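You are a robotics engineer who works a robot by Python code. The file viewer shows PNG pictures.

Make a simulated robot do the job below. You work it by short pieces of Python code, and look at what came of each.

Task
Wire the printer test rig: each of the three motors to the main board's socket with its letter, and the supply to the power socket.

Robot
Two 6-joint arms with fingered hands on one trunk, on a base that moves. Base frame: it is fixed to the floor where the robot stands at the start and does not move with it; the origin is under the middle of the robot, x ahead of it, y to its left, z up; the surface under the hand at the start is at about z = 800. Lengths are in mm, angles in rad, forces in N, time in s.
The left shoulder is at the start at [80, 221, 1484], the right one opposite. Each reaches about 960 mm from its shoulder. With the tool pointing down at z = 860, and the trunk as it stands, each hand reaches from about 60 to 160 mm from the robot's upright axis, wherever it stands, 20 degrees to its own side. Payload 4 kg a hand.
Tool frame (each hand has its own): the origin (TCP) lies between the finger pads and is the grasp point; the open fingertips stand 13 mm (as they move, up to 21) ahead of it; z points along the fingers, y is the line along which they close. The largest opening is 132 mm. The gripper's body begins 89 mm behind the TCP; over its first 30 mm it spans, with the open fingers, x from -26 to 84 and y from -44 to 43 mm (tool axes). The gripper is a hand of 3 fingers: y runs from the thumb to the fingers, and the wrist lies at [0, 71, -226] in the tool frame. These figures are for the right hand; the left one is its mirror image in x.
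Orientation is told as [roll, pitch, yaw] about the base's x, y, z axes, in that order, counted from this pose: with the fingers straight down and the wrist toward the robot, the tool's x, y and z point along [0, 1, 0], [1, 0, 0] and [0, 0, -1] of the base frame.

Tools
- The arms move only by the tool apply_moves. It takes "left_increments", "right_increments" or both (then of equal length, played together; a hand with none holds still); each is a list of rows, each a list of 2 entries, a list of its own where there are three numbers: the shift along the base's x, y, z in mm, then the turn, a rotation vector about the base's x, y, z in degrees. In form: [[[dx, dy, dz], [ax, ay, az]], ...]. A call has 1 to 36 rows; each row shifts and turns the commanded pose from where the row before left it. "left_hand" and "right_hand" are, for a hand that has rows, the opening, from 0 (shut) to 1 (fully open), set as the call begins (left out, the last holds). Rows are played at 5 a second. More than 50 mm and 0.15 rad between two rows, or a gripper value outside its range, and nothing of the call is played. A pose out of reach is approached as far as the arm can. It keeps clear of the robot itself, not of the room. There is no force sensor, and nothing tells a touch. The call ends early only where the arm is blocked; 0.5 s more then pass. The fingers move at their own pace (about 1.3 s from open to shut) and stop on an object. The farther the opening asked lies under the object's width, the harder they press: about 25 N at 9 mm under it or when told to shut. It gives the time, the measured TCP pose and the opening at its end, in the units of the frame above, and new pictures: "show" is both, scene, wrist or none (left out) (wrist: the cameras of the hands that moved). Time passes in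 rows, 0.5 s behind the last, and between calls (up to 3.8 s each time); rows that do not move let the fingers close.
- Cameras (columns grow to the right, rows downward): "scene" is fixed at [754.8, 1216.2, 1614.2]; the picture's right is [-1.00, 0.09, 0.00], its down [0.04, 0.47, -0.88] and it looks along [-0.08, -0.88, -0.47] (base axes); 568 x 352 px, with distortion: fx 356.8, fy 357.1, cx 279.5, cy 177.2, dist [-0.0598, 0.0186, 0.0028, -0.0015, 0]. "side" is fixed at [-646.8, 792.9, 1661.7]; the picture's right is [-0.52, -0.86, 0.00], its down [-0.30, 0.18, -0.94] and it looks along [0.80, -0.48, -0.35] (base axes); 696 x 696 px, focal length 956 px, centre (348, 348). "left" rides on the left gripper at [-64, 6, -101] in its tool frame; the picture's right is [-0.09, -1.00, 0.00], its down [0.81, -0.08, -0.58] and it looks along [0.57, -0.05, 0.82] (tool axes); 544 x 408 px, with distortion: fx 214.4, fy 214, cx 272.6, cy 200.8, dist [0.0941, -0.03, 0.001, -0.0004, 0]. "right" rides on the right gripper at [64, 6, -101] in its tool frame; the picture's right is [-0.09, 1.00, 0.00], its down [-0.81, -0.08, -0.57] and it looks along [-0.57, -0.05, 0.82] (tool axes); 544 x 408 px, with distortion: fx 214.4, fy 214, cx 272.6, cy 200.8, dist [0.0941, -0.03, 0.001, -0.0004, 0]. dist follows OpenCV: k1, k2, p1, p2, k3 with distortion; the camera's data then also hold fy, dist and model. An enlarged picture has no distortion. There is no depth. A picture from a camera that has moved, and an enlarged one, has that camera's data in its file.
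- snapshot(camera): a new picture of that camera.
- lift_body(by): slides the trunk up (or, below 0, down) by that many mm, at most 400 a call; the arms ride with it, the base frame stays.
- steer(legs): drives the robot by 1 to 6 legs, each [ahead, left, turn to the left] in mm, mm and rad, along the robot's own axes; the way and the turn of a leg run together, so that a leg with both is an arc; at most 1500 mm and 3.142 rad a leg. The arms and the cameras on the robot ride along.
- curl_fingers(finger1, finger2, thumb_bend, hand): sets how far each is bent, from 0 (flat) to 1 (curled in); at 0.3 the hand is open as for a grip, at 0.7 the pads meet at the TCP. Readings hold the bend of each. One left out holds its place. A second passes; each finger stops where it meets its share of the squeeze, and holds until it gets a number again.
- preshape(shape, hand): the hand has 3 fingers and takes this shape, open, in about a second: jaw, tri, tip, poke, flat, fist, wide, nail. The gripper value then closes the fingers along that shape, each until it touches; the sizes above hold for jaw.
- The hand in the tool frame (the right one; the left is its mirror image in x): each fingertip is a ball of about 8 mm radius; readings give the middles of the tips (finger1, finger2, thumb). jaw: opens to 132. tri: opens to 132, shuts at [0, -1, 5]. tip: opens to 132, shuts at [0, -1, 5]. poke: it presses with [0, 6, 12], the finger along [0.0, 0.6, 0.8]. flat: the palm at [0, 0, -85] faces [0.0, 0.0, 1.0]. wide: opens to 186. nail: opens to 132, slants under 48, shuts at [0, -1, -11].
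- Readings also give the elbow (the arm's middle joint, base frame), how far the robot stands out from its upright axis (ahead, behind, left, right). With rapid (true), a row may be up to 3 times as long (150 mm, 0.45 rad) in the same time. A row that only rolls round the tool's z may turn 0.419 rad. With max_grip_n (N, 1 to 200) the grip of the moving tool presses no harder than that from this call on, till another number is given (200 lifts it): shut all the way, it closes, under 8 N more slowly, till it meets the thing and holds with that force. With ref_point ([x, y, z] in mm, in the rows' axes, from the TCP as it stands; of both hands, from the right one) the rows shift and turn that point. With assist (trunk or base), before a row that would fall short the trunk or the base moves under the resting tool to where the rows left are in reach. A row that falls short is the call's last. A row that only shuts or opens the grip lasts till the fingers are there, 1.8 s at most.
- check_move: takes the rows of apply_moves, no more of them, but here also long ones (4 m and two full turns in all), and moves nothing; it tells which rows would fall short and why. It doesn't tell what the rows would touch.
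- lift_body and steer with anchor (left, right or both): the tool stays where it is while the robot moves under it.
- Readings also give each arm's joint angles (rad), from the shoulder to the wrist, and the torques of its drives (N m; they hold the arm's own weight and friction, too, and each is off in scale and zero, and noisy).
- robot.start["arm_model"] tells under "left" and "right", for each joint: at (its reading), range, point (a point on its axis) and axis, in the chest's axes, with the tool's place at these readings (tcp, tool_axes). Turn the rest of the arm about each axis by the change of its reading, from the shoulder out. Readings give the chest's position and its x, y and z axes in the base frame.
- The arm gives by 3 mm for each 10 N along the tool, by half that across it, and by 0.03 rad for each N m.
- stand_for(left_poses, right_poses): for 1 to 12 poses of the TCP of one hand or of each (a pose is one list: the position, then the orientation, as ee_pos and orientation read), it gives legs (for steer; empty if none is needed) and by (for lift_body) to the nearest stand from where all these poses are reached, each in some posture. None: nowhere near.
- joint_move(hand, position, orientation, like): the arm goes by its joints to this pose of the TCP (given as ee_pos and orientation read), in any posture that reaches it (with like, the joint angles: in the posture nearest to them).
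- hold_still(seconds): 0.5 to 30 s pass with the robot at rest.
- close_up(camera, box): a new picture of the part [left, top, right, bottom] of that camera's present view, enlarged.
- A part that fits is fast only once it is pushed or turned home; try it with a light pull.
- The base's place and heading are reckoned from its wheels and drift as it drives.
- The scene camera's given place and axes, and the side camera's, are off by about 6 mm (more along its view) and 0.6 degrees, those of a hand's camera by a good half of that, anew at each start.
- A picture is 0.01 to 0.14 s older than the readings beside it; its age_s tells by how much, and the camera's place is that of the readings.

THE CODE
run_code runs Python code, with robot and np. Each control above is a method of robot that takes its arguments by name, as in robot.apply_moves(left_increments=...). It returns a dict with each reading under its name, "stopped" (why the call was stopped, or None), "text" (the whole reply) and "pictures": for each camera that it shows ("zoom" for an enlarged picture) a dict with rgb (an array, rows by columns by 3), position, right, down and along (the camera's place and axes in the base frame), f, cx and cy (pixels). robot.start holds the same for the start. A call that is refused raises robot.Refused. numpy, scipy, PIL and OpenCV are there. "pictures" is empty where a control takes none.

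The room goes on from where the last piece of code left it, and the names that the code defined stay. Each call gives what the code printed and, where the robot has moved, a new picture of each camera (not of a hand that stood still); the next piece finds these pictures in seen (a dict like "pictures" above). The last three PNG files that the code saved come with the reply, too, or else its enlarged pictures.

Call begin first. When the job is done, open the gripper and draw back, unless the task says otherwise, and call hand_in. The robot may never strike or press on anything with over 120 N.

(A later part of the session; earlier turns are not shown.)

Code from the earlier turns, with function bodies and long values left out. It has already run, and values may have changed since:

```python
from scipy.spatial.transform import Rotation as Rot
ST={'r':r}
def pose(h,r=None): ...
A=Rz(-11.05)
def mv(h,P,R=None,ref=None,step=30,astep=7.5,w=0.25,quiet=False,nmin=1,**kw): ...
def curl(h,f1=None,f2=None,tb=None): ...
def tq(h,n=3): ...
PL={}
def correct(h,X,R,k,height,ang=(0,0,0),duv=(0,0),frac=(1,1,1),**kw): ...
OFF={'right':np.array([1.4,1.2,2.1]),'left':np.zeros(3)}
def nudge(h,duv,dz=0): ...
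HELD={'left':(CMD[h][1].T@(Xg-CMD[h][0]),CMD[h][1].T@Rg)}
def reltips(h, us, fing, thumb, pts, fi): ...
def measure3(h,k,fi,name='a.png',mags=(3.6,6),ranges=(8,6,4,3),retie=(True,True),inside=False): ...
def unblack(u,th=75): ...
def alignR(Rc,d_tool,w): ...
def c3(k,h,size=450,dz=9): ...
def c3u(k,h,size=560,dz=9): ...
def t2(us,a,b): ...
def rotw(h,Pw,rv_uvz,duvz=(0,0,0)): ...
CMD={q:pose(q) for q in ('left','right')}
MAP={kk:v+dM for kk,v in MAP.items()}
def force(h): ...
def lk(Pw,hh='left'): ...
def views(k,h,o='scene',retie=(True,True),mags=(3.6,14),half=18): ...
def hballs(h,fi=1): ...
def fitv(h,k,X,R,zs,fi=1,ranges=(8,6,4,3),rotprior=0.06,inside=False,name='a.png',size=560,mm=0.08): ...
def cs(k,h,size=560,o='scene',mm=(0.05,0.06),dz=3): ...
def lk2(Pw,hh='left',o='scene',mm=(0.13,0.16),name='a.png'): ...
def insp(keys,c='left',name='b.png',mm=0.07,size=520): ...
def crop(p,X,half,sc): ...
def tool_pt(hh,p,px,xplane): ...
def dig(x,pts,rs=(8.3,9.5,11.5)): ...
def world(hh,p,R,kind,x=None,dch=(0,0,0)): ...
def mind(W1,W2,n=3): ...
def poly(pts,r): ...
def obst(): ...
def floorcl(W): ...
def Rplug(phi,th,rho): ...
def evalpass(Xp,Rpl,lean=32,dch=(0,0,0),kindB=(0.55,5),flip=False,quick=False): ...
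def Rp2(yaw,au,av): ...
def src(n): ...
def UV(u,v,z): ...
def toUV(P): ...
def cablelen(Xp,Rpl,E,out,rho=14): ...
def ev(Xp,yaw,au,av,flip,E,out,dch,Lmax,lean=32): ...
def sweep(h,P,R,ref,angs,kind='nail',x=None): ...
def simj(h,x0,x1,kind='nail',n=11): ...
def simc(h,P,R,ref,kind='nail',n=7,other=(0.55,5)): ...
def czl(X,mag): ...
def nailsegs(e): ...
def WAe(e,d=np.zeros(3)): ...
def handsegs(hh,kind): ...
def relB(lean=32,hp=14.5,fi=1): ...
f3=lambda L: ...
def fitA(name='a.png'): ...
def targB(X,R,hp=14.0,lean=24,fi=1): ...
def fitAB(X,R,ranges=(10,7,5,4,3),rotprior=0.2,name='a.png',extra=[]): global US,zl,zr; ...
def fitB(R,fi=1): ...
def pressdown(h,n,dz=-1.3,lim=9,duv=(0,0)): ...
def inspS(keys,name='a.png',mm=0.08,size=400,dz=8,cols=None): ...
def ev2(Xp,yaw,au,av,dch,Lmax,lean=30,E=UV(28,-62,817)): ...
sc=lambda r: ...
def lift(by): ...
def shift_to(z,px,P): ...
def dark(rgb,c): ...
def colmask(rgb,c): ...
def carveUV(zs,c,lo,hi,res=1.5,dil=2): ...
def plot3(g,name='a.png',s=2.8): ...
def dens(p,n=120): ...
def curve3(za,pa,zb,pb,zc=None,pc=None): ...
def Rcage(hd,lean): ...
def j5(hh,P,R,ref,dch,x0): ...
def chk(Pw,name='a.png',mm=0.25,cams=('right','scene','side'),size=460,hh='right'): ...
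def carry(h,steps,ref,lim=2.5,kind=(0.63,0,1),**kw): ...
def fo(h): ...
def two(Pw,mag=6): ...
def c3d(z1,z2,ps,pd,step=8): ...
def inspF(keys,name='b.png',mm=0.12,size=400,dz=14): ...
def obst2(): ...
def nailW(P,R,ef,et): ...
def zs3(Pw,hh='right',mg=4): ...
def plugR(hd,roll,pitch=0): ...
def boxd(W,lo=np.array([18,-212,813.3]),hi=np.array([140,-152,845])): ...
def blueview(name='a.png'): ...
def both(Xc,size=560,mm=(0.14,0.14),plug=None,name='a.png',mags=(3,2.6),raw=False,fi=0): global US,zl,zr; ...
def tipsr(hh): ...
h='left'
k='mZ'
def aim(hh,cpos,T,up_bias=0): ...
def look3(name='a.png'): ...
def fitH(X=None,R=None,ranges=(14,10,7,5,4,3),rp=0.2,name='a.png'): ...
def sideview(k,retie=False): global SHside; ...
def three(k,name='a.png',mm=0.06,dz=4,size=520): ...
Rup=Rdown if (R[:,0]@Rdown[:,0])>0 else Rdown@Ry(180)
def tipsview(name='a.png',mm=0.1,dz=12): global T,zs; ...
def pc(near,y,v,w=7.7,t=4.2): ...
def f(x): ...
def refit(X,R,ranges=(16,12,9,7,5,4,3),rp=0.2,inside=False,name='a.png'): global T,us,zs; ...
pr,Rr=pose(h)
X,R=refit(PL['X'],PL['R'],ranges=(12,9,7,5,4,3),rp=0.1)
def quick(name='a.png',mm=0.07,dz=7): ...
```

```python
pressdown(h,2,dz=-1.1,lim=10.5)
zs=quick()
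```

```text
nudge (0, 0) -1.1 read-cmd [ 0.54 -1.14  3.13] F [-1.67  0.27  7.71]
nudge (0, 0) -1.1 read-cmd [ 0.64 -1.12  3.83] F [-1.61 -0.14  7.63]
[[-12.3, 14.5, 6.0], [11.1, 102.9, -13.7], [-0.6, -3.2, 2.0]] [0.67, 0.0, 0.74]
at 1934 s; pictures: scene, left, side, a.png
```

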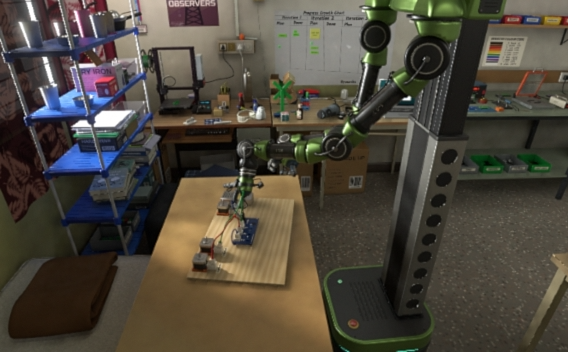

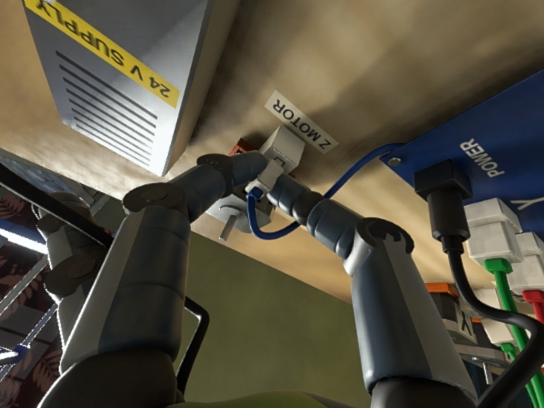

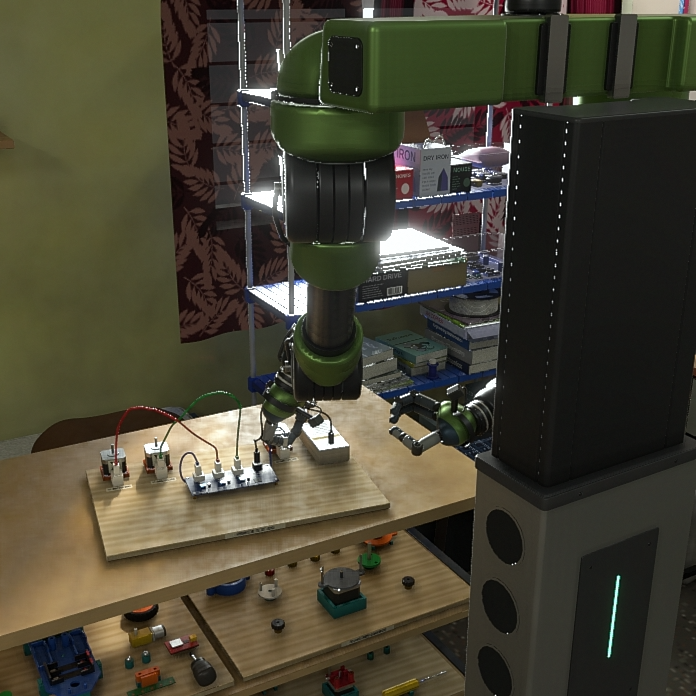

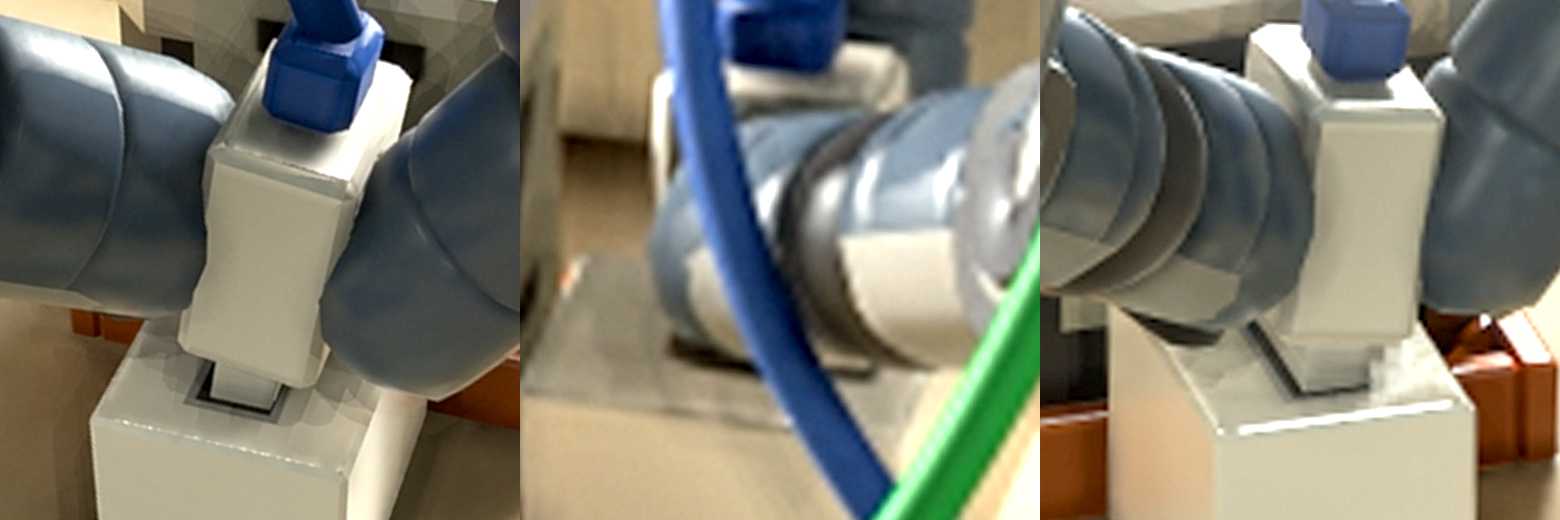

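```python
nudge(h,(0,0.7),-0.8);nudge(h,(0,0.5),-1.0)
zs=quick()
```

```text
nudge (0, 0.7) -0.8 read-cmd [ 0.76 -0.37  3.93] F [-1.93 -0.41  8.9 ]
nudge (0, 0.5) -1.0 read-cmd [ 0.84 -0.76  4.73] F [-1.99 -0.61  8.7 ]
[[-12.3, 14.5, 6.0], [11.1, 102.9, -13.7], [-0.2, -3.2, 0.7]] [0.66, 0.0, 0.74]
at 1944 s; pictures: scene, side, a.png
```

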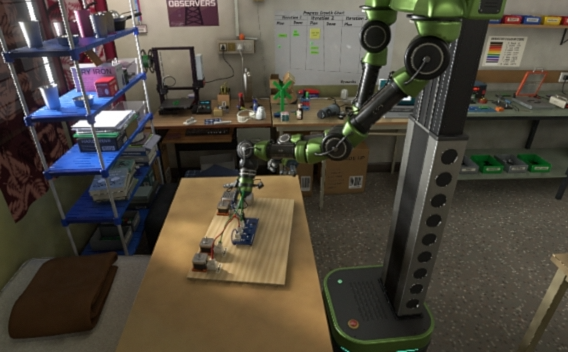

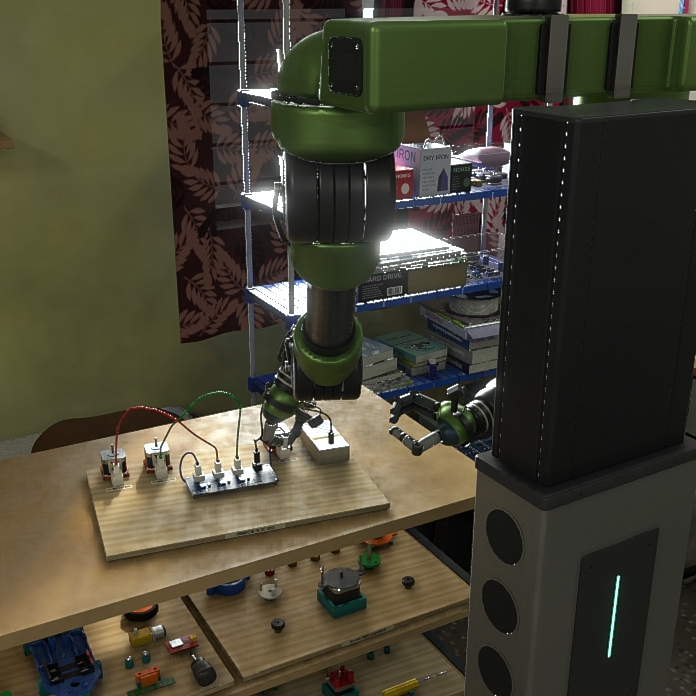

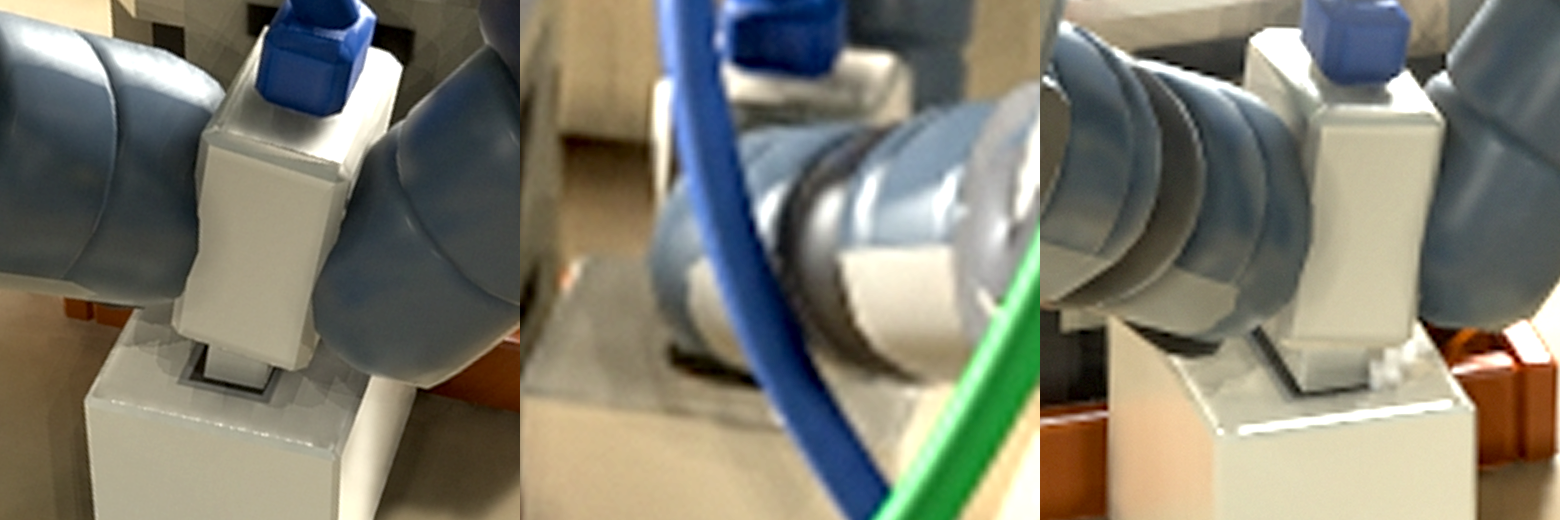

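```python
nudge(h,(0,0.7),-1.6);nudge(h,(0,0.5),-1.4)
nudge(h,(0,-0.3),3.0);nudge(h,(0,0),2.0)
zs=quick()
```

```text
nudge (0, 0.7) -1.6 read-cmd [ 0.18 -1.7   4.33] F [-2.27 -1.67 10.57]
nudge (0, 0.5) -1.4 read-cmd [ 0.14 -2.    5.23] F [-1.64 -1.64 11.41]
nudge (0, -0.3) 3.0 read-cmd [ 1.61 -1.41  2.01] F [-0.56 -1.49  5.08]
nudge (0, 0) 2.0 read-cmd [ 1.31 -1.48  0.3 ] F [-0.05 -1.34  3.45]
[[-12.1, 15.2, 5.2], [11.1, 102.9, -13.7], [0.0, -1.7, 1.2]] [0.66, 0.0, 0.74]
at 1955 s; pictures: scene, side, a.png
```

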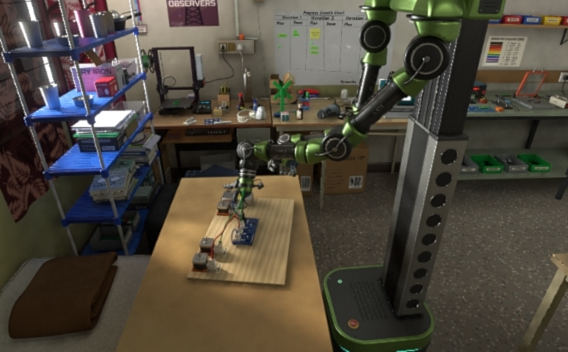

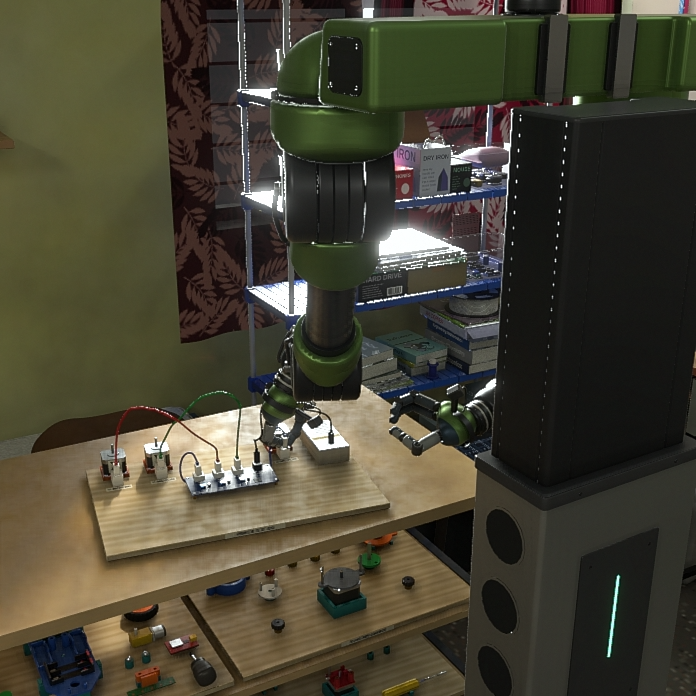

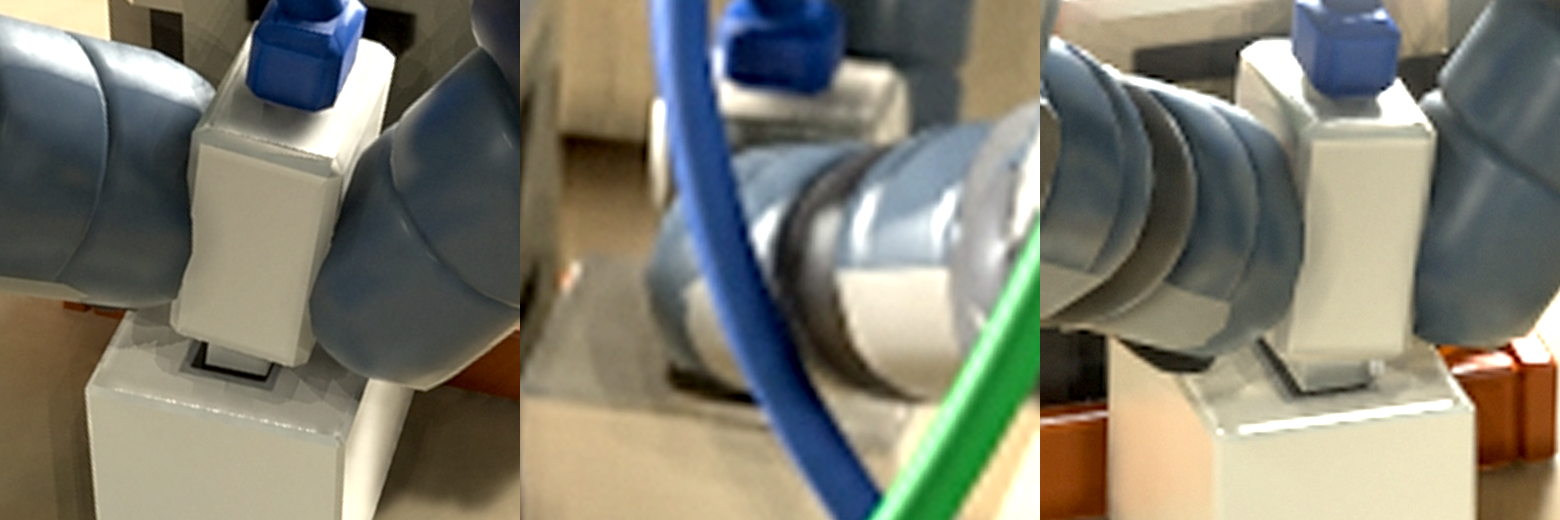

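```python
nudge(h,(0,-0.8),1.5)
curl('left',0.635,None,0.672);ST['r']=robot.hold_still(seconds=0.5)
Rg=Rot.from_rotvec(A@np.array([3,0,0.]),degrees=True).as_matrix()@Rup
X,R=refit(MAP[k]+A@[0,-0.3,2.5],Rg,ranges=(12,9,7,5,4,3),rp=0.1,inside=True)
```

```text
nudge (0, -0.8) 1.5 read-cmd [-0.12  0.88 -0.79] F [ 0.66 -1.36 -2.54]
left tips [[-12.3, 20.0, 6.3], [11.1, 102.9, -13.7], [-0.4, -13.8, 4.6]] [0.63, 0.0, 0.67]
edges [99, 108] median res px 0.42 
tip rel slot (u,v,z) [-0.21  0.55 -5.  ] angles about u,v,z [1.07 2.05 1.55]
now [array([  0.72,  -8.37, -16.48]), array([-4.62, -4.99, 19.19])] nominal [array([-3.33, -8.69, -6.72]), array([-2.91, -6.56, 15.32])] front [0.03 0.43 1.8 ]
at 1963 s; pictures: scene, left, side, a.png
```

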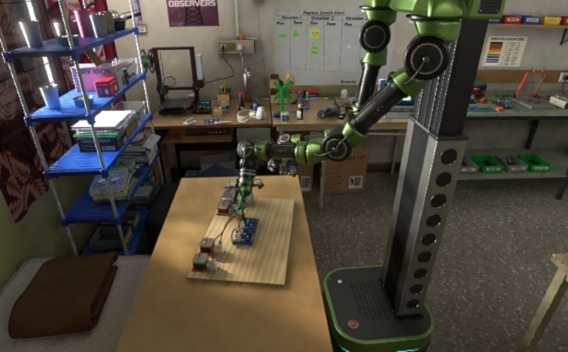

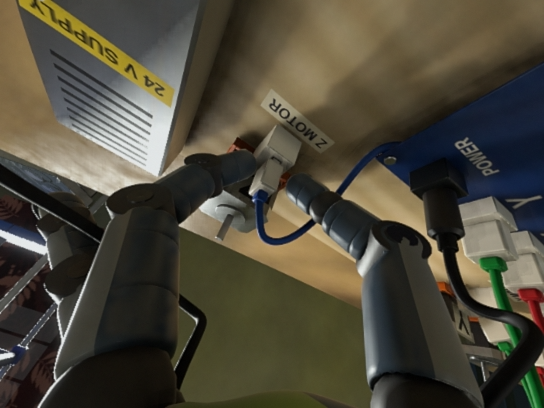

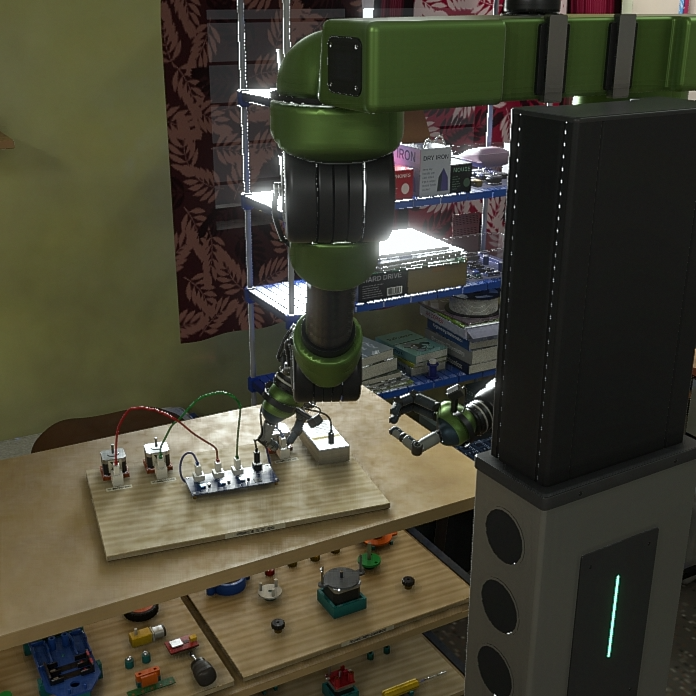

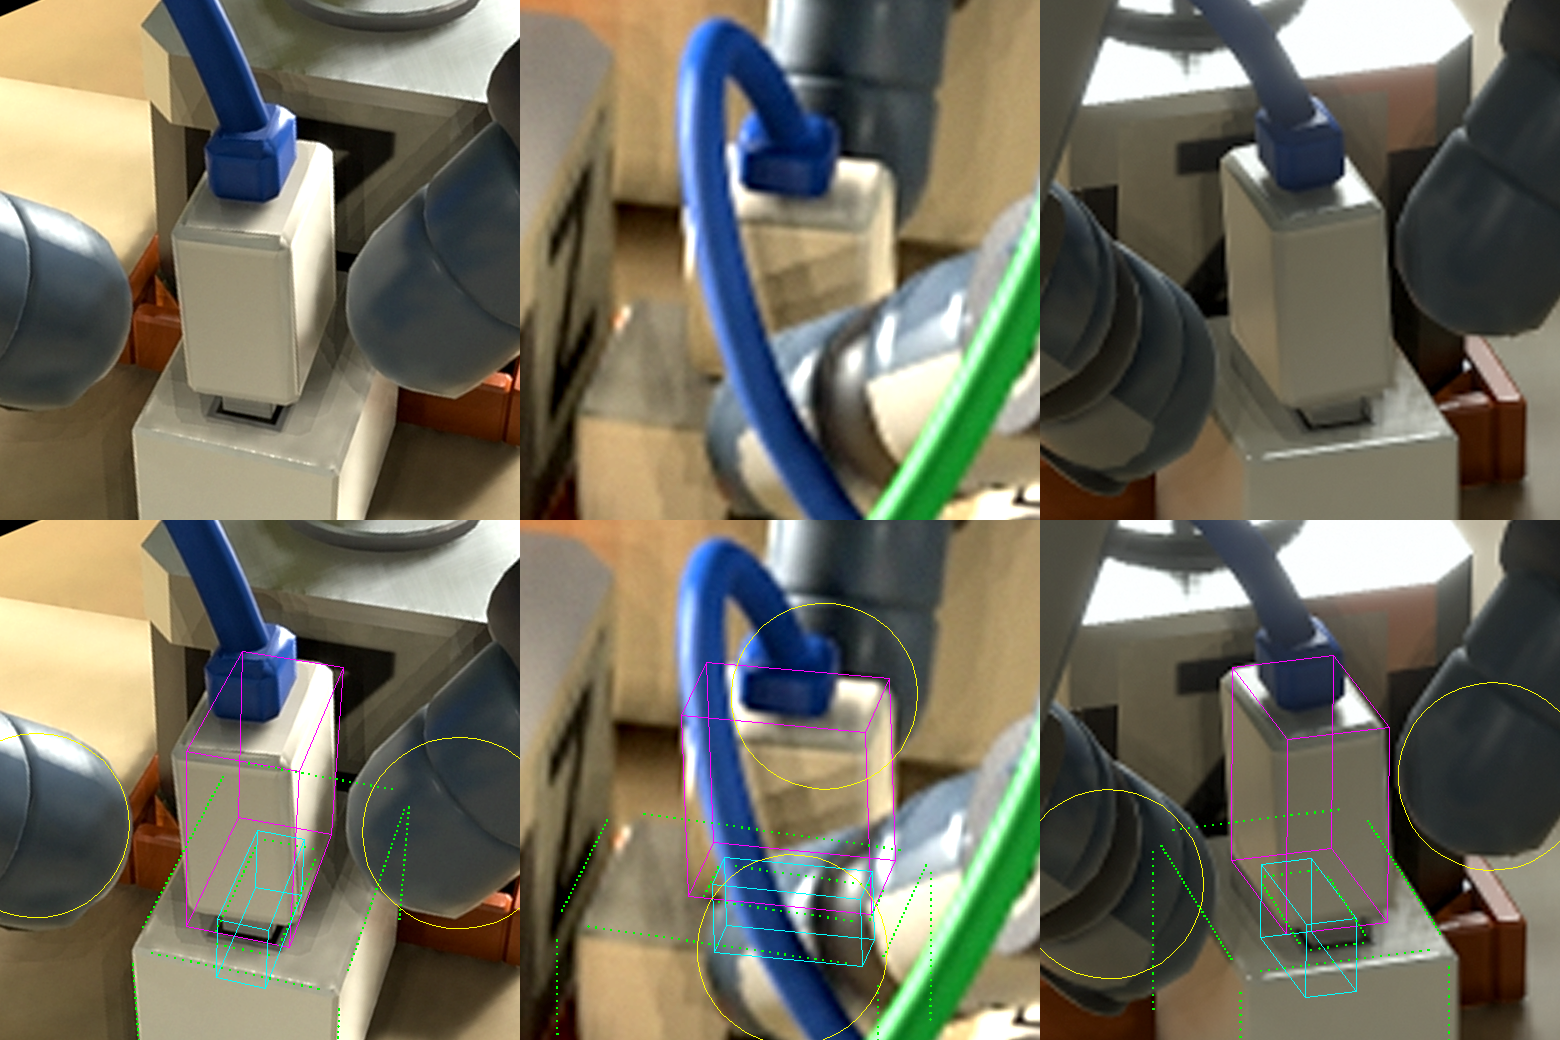

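```python
F1m,THm=np.array([-10.7,11.3,4.0]),np.array([0.6,-7.5,2.9])
p,Rc=CMD[h];Rn=alignR(Rc,THm-F1m,A@np.array([0,1,0.05]));print(np.degrees(A.T@Rot.from_matrix(Rn@Rc.T).as_rotvec()))
mid=(F1m+THm)/2;print('mid now',A.T@(p+OFF[h]+Rc@mid-MAP[k]))
cur=p+Rc@mid
mv(h,cur+[0,0,5],Rc,ref=mid,step=2.5,w=0,quiet=True)
mv(h,MAP[k]+A@[0.2,0.3,17.6]-OFF[h],Rn,ref=mid,step=2,astep=1.5,w=0,quiet=True)
ST['r']=robot.hold_still(seconds=0.5)
Rg=Rot.from_rotvec(A@np.array([-1.5,1,0.]),degrees=True).as_matrix()@Rup
X,R=refit(MAP[k]+A@[0,0.2,2.7],Rg,ranges=(7,5,4,3),rp=0.1,inside=True)
p,Rc=pose(h);print([A.T@(p+OFF[h]+Rc@t-MAP[k]) for t in (F1m,THm)])
```

```text
[ 2.48  0.   -0.09]
mid now [-2.58  2.28  9.43]
edges [113, 98] median res px 0.38 
tip rel slot (u,v,z) [-0.5  -0.97 -3.19] angles about u,v,z [-3.72 -0.39 -0.89]
now [array([  5.33, -13.65, -19.26]), array([ -1.55, -13.76,  16.24])] nominal [array([  0.84, -15.39,  -9.85]), array([  0.09, -16.15,  12.27])] front [-0.55 -0.53  3.6 ]
[array([  0.73, -10.6 ,  19.27]), array([ 0.61, 11.33, 20.4 ])]
at 1965 s; pictures: scene, left, side, a.png
```

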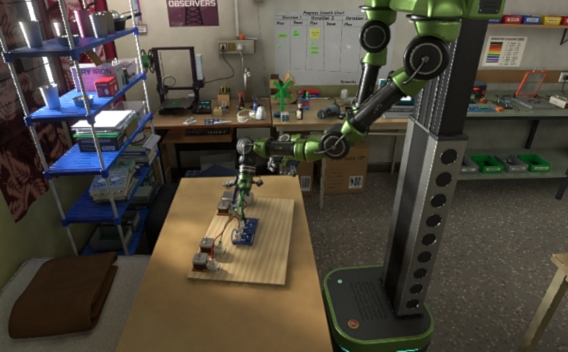

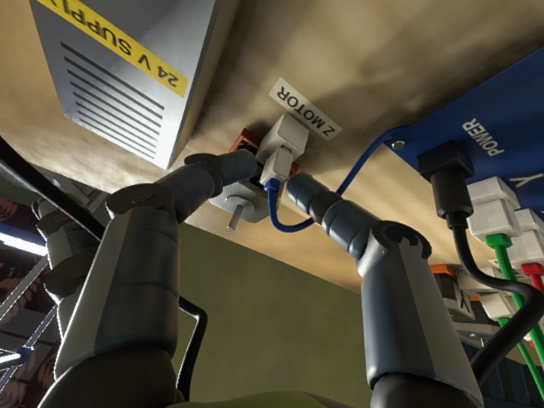

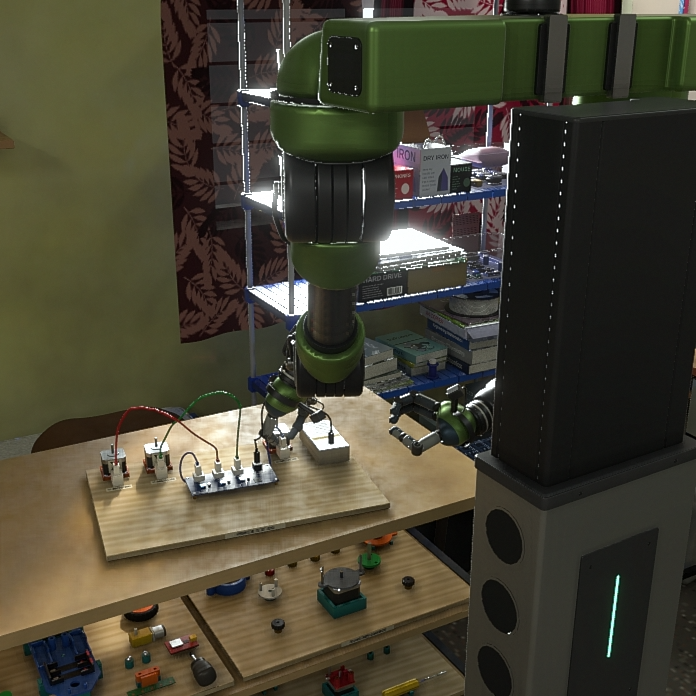

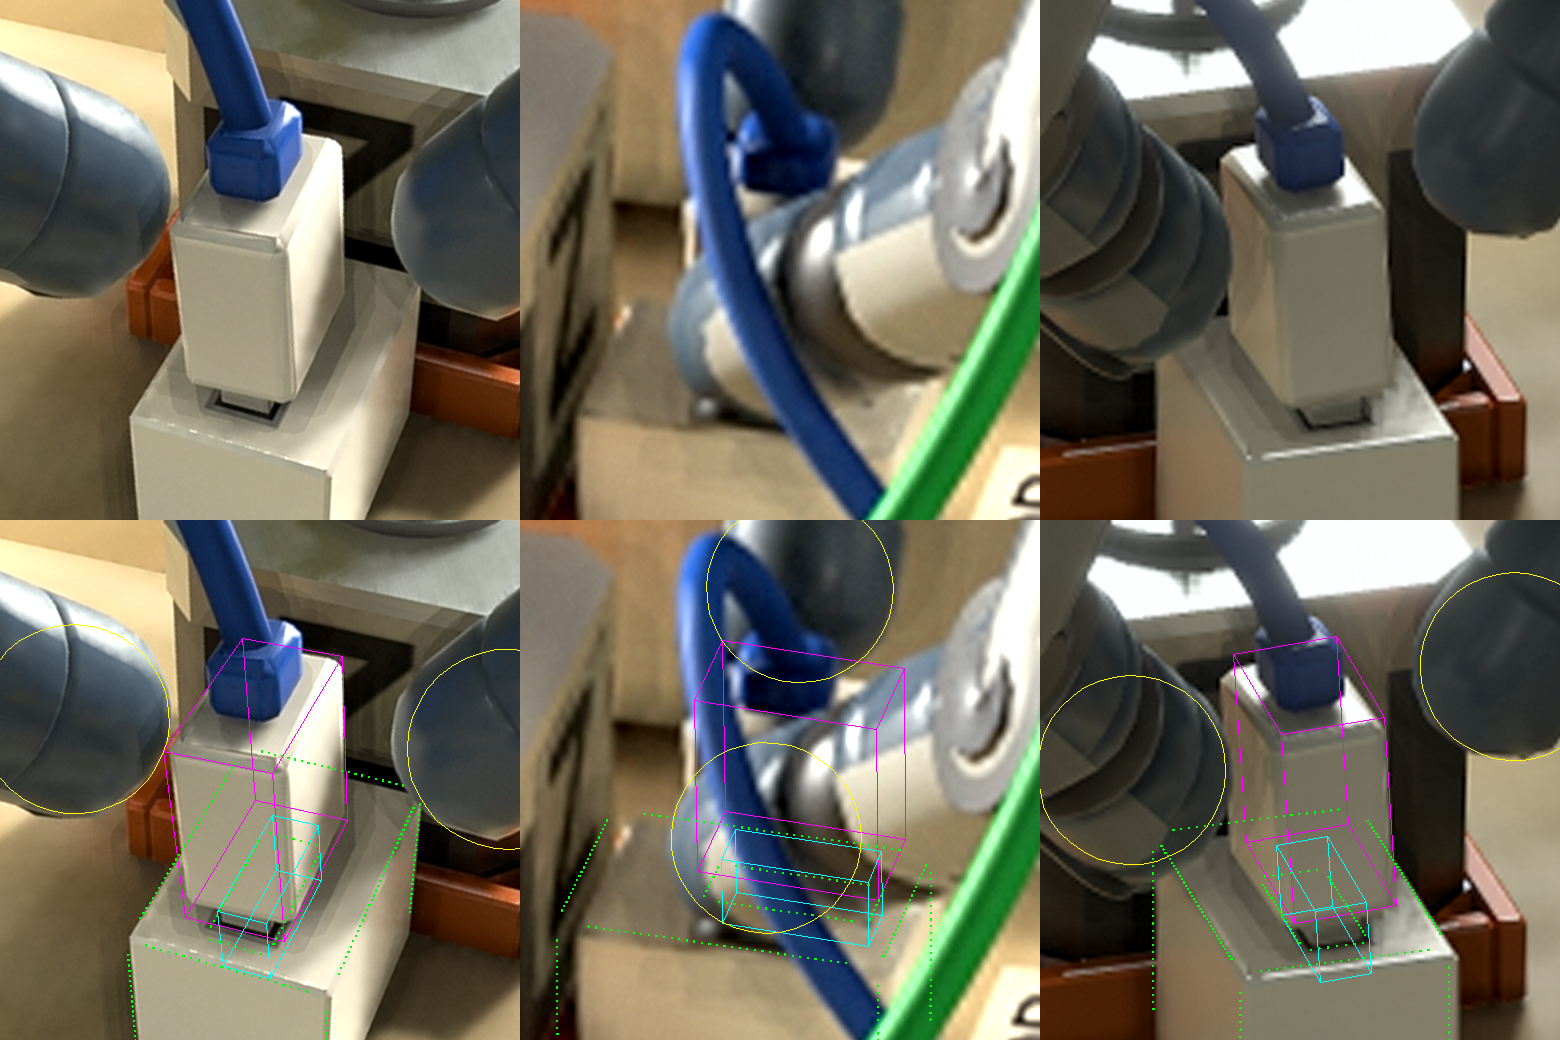

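```python
nudge(h,(-0.3,0),-2.6)
curl('left',0.672,None,0.68);ST['r']=robot.hold_still(seconds=0.5)
p,Rc=pose(h);print([A.T@(p+OFF[h]+Rc@t-MAP[k]) for t in (F1m,THm)])
tipsview('b.png',mm=0.085)
PL['t0']=tq(h,2)
curl('left',0.745,None,0.716);ST['r']=robot.hold_still(seconds=0.5);print(force(h),ST['r']['left_fingertips'])
tipsview(mm=0.085)
```

```text
nudge (-0.3, 0) -2.6 read-cmd [-0.48  0.57  0.17] F [-0.46 -0.66  0.71]
left tips [[-12.1, 15.2, 5.5], [11.1, 102.9, -13.7], [-0.7, -13.1, 4.3]] [0.66, 0.0, 0.68]
[array([ -0.51, -10.12,  14.57]), array([-0.59, 11.81, 15.7 ])]
tips rel slot [array([  0.79, -14.21,  13.55]), array([-3.5 , 16.01, 12.72])] [0.66, 0.0, 0.68]
left tips [[-12.7, 9.7, 5.7], [11.1, 102.9, -13.7], [0.2, -8.4, 3.7]] [0.69, 0.0, 0.7]
[-0.63 -0.57 -2.15] [[-12.0, 10.4, 4.8], [11.1, 102.9, -13.7], [0.0, -7.3, 4.1]]
tips rel slot [array([ -1.2 , -10.34,  14.39]), array([-0.09, 10.99, 15.63])] [0.69, 0.0, 0.71]
at 1971 s; pictures: scene, left, side, b.png, a.png
```

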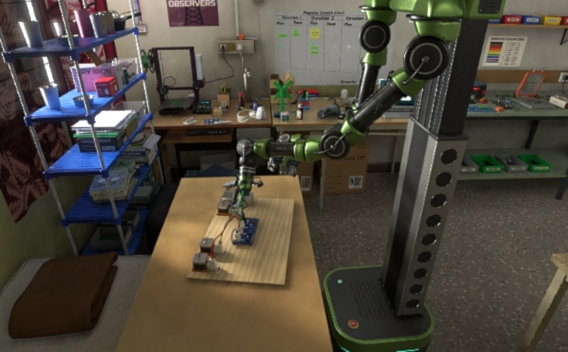

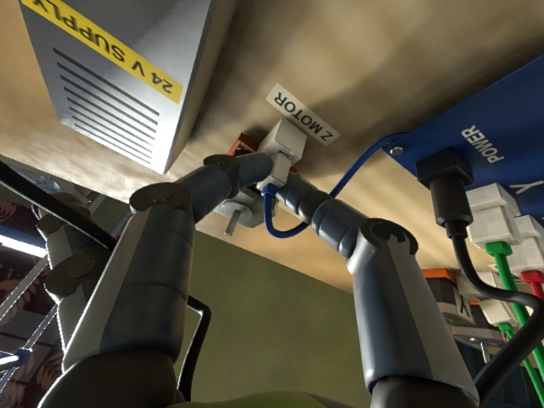

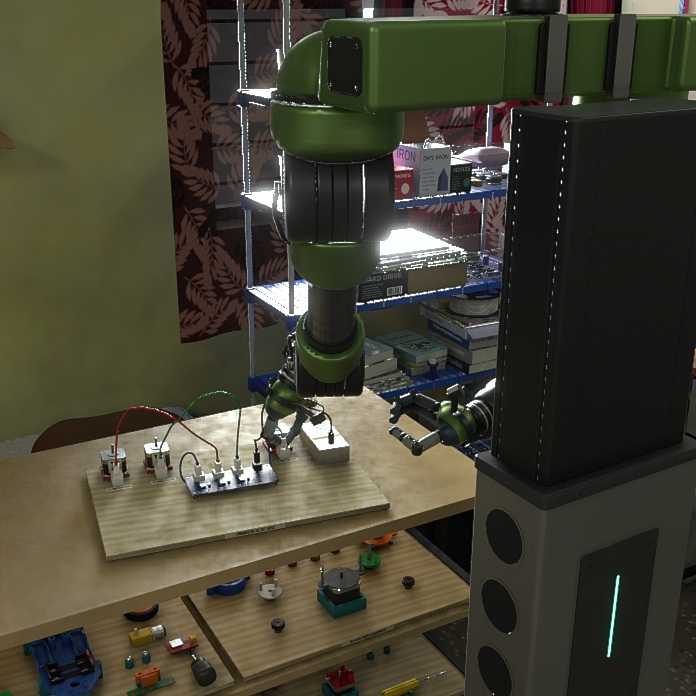

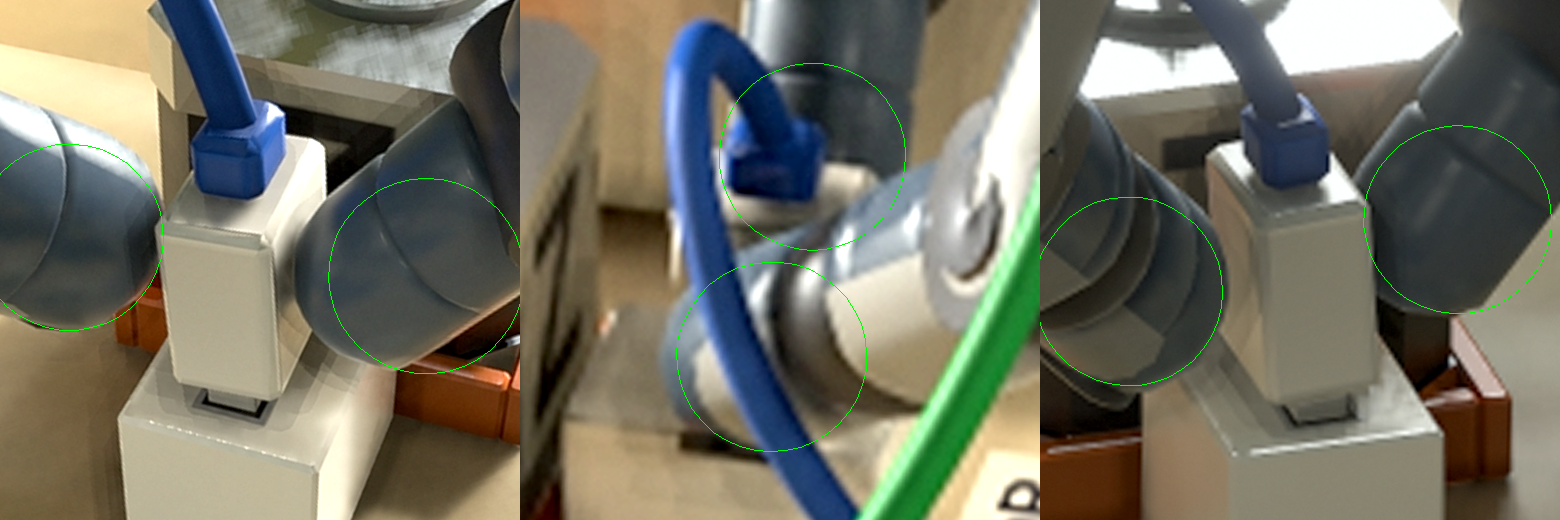

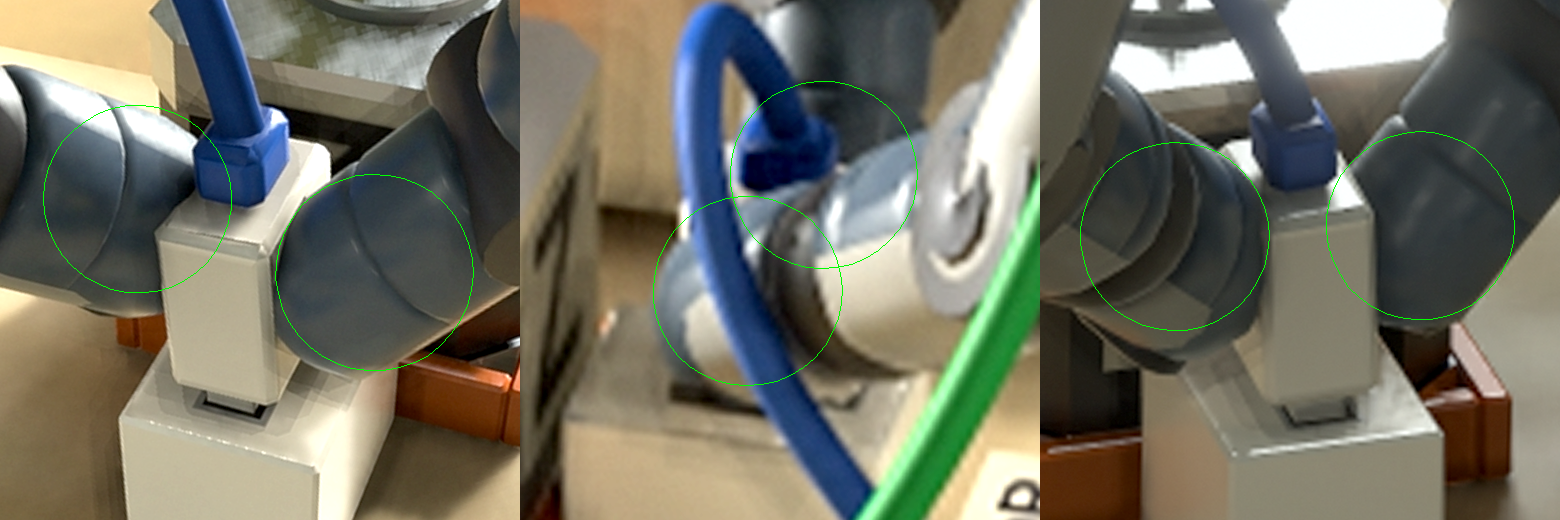

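```python
def presshome(n=8,dz=-1.5,lim=11.3,duv=(0,0),back=None):
    z0=PL['X'][2]
    pressdown(h,n,dz=dz,lim=lim,duv=duv)
    nudge(h,(0,0),3.0);nudge(h,(0,0),2.0)
presshome(7,-1.5,11.3,(0,0))
zs=quick()
```

```text
nudge (0, 0) -1.5 read-cmd [0.11 0.17 2.78] F [-1.23 -0.55  0.3 ]
nudge (0, 0) -1.5 read-cmd [ 0.13 -0.45  1.18] F [-1.55 -0.49  3.34]
nudge (0, 0) -1.5 read-cmd [ 1.08 -1.59  3.19] F [ 1.76 -3.37  3.53]
nudge (0, 0) -1.5 read-cmd [-0.09 -1.4   1.69] F [-0.65 -1.53  4.72]
nudge (0, 0) -1.5 read-cmd [-0.32 -1.25  2.79] F [-1.01 -1.43  4.11]
nudge (0, 0) -1.5 read-cmd [ 0.74 -0.94  4.29] F [-2.1  -1.94  8.07]
nudge (0, 0) -1.5 read-cmd [ 1.16 -0.45  4.29] F [-2.61 -1.51  9.86]
nudge (0, 0) 3.0 read-cmd [ 1.07 -0.56  1.49] F [-0.45 -0.42  3.76]
nudge (0, 0) 2.0 read-cmd [ 0.76 -2.08 -0.23] F [ 0.01 -0.52 -0.3 ]
[[-11.4, 11.5, 3.9], [11.1, 102.9, -13.7], [0.6, -5.9, 2.4]] [0.69, 0.0, 0.74]
at 1977 s; pictures: scene, left, side, a.png
```

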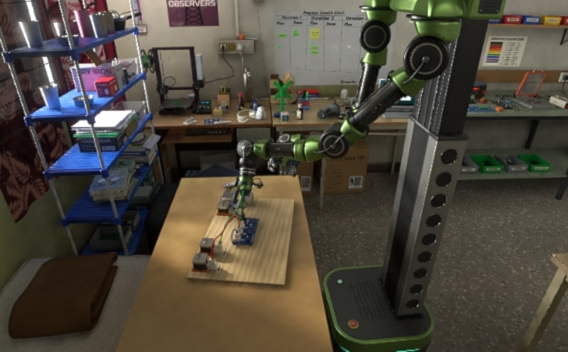

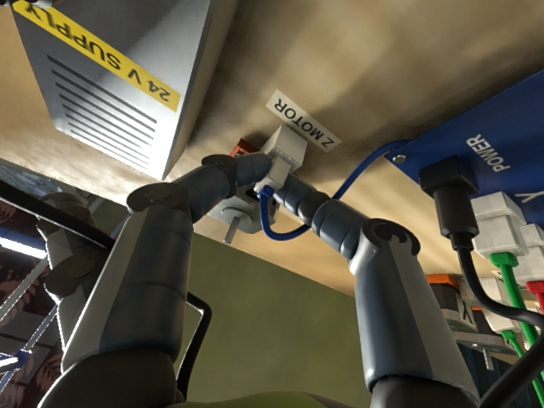

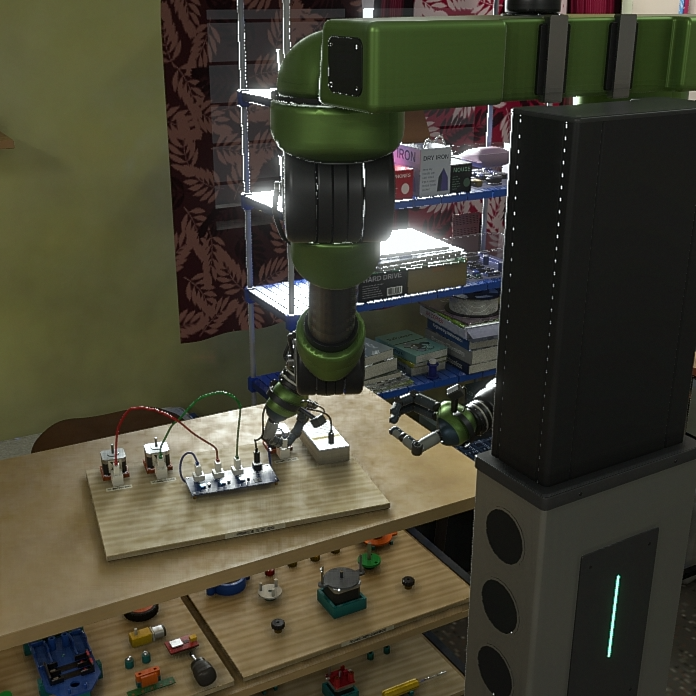

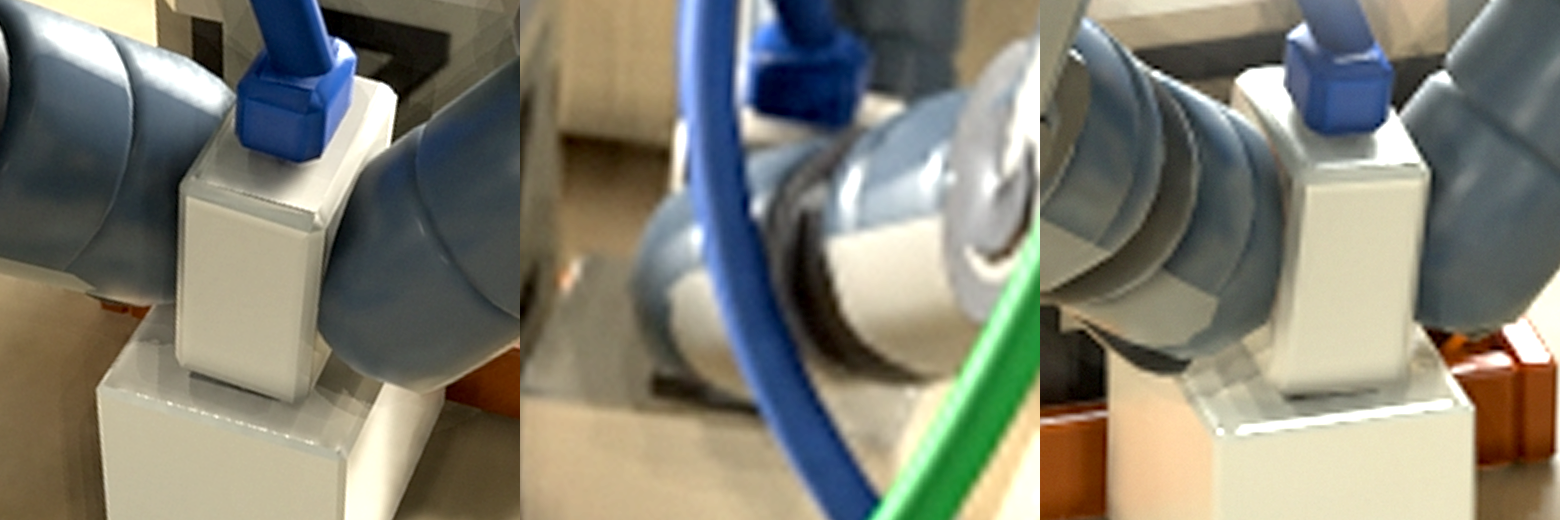

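```python
nudge(h,(0.4,0.5),-2.5);nudge(h,(0.4,0.4),-2.0)
presshome(3,-1.2,11.3,(0,0))
zs=quick('b.png')
Rg=Rot.from_rotvec(A@np.array([1,-1,0.]),degrees=True).as_matrix()@Rup
X,R=refit(MAP[k]+A@[0,0,0.3],Rg,ranges=(10,7,5,4,3),rp=0.1,inside=True)
```

```text
nudge (0.4, 0.5) -2.5 read-cmd [ 0.42 -2.36  1.87] F [-1.39 -1.54  5.34]
nudge (0.4, 0.4) -2.0 read-cmd [-1.3  -1.78  4.58] F [-1.89 -2.13  8.27]
nudge (0, 0) -1.2 read-cmd [-1.24 -1.56  5.58] F [-2.32 -1.94  9.8 ]
nudge (0, 0) -1.2 read-cmd [-0.87 -3.42  7.69] F [-5.01 -3.37 18.67]
nudge (0, 0) 3.0 read-cmd [ 0.45 -3.37  4.38] F [ 2.12 -6.97  7.07]
nudge (0, 0) 2.0 read-cmd [ 0.07 -2.52  1.78] F [ 1.12 -3.99  2.48]
[[-11.3, 9.1, 3.6], [11.1, 102.9, -13.7], [-0.1, -10.2, 7.1]] [0.7, 0.0, 0.7]
edges [43, 86] median res px 0.31 
tip rel slot (u,v,z) [ 2.5  -1.   -7.16] angles about u,v,z [-2.32 -2.07 -5.88]
now [array([ -1.68,  -8.51, -10.6 ]), array([-2.44, -6.15, 11.85])] nominal [array([ -0.68,  -9.14, -10.91]), array([-3.32, -9.32, 11.08])] front [ 2.27 -0.71 -0.37]
at 1981 s; pictures: scene, side, b.png, a.png
```

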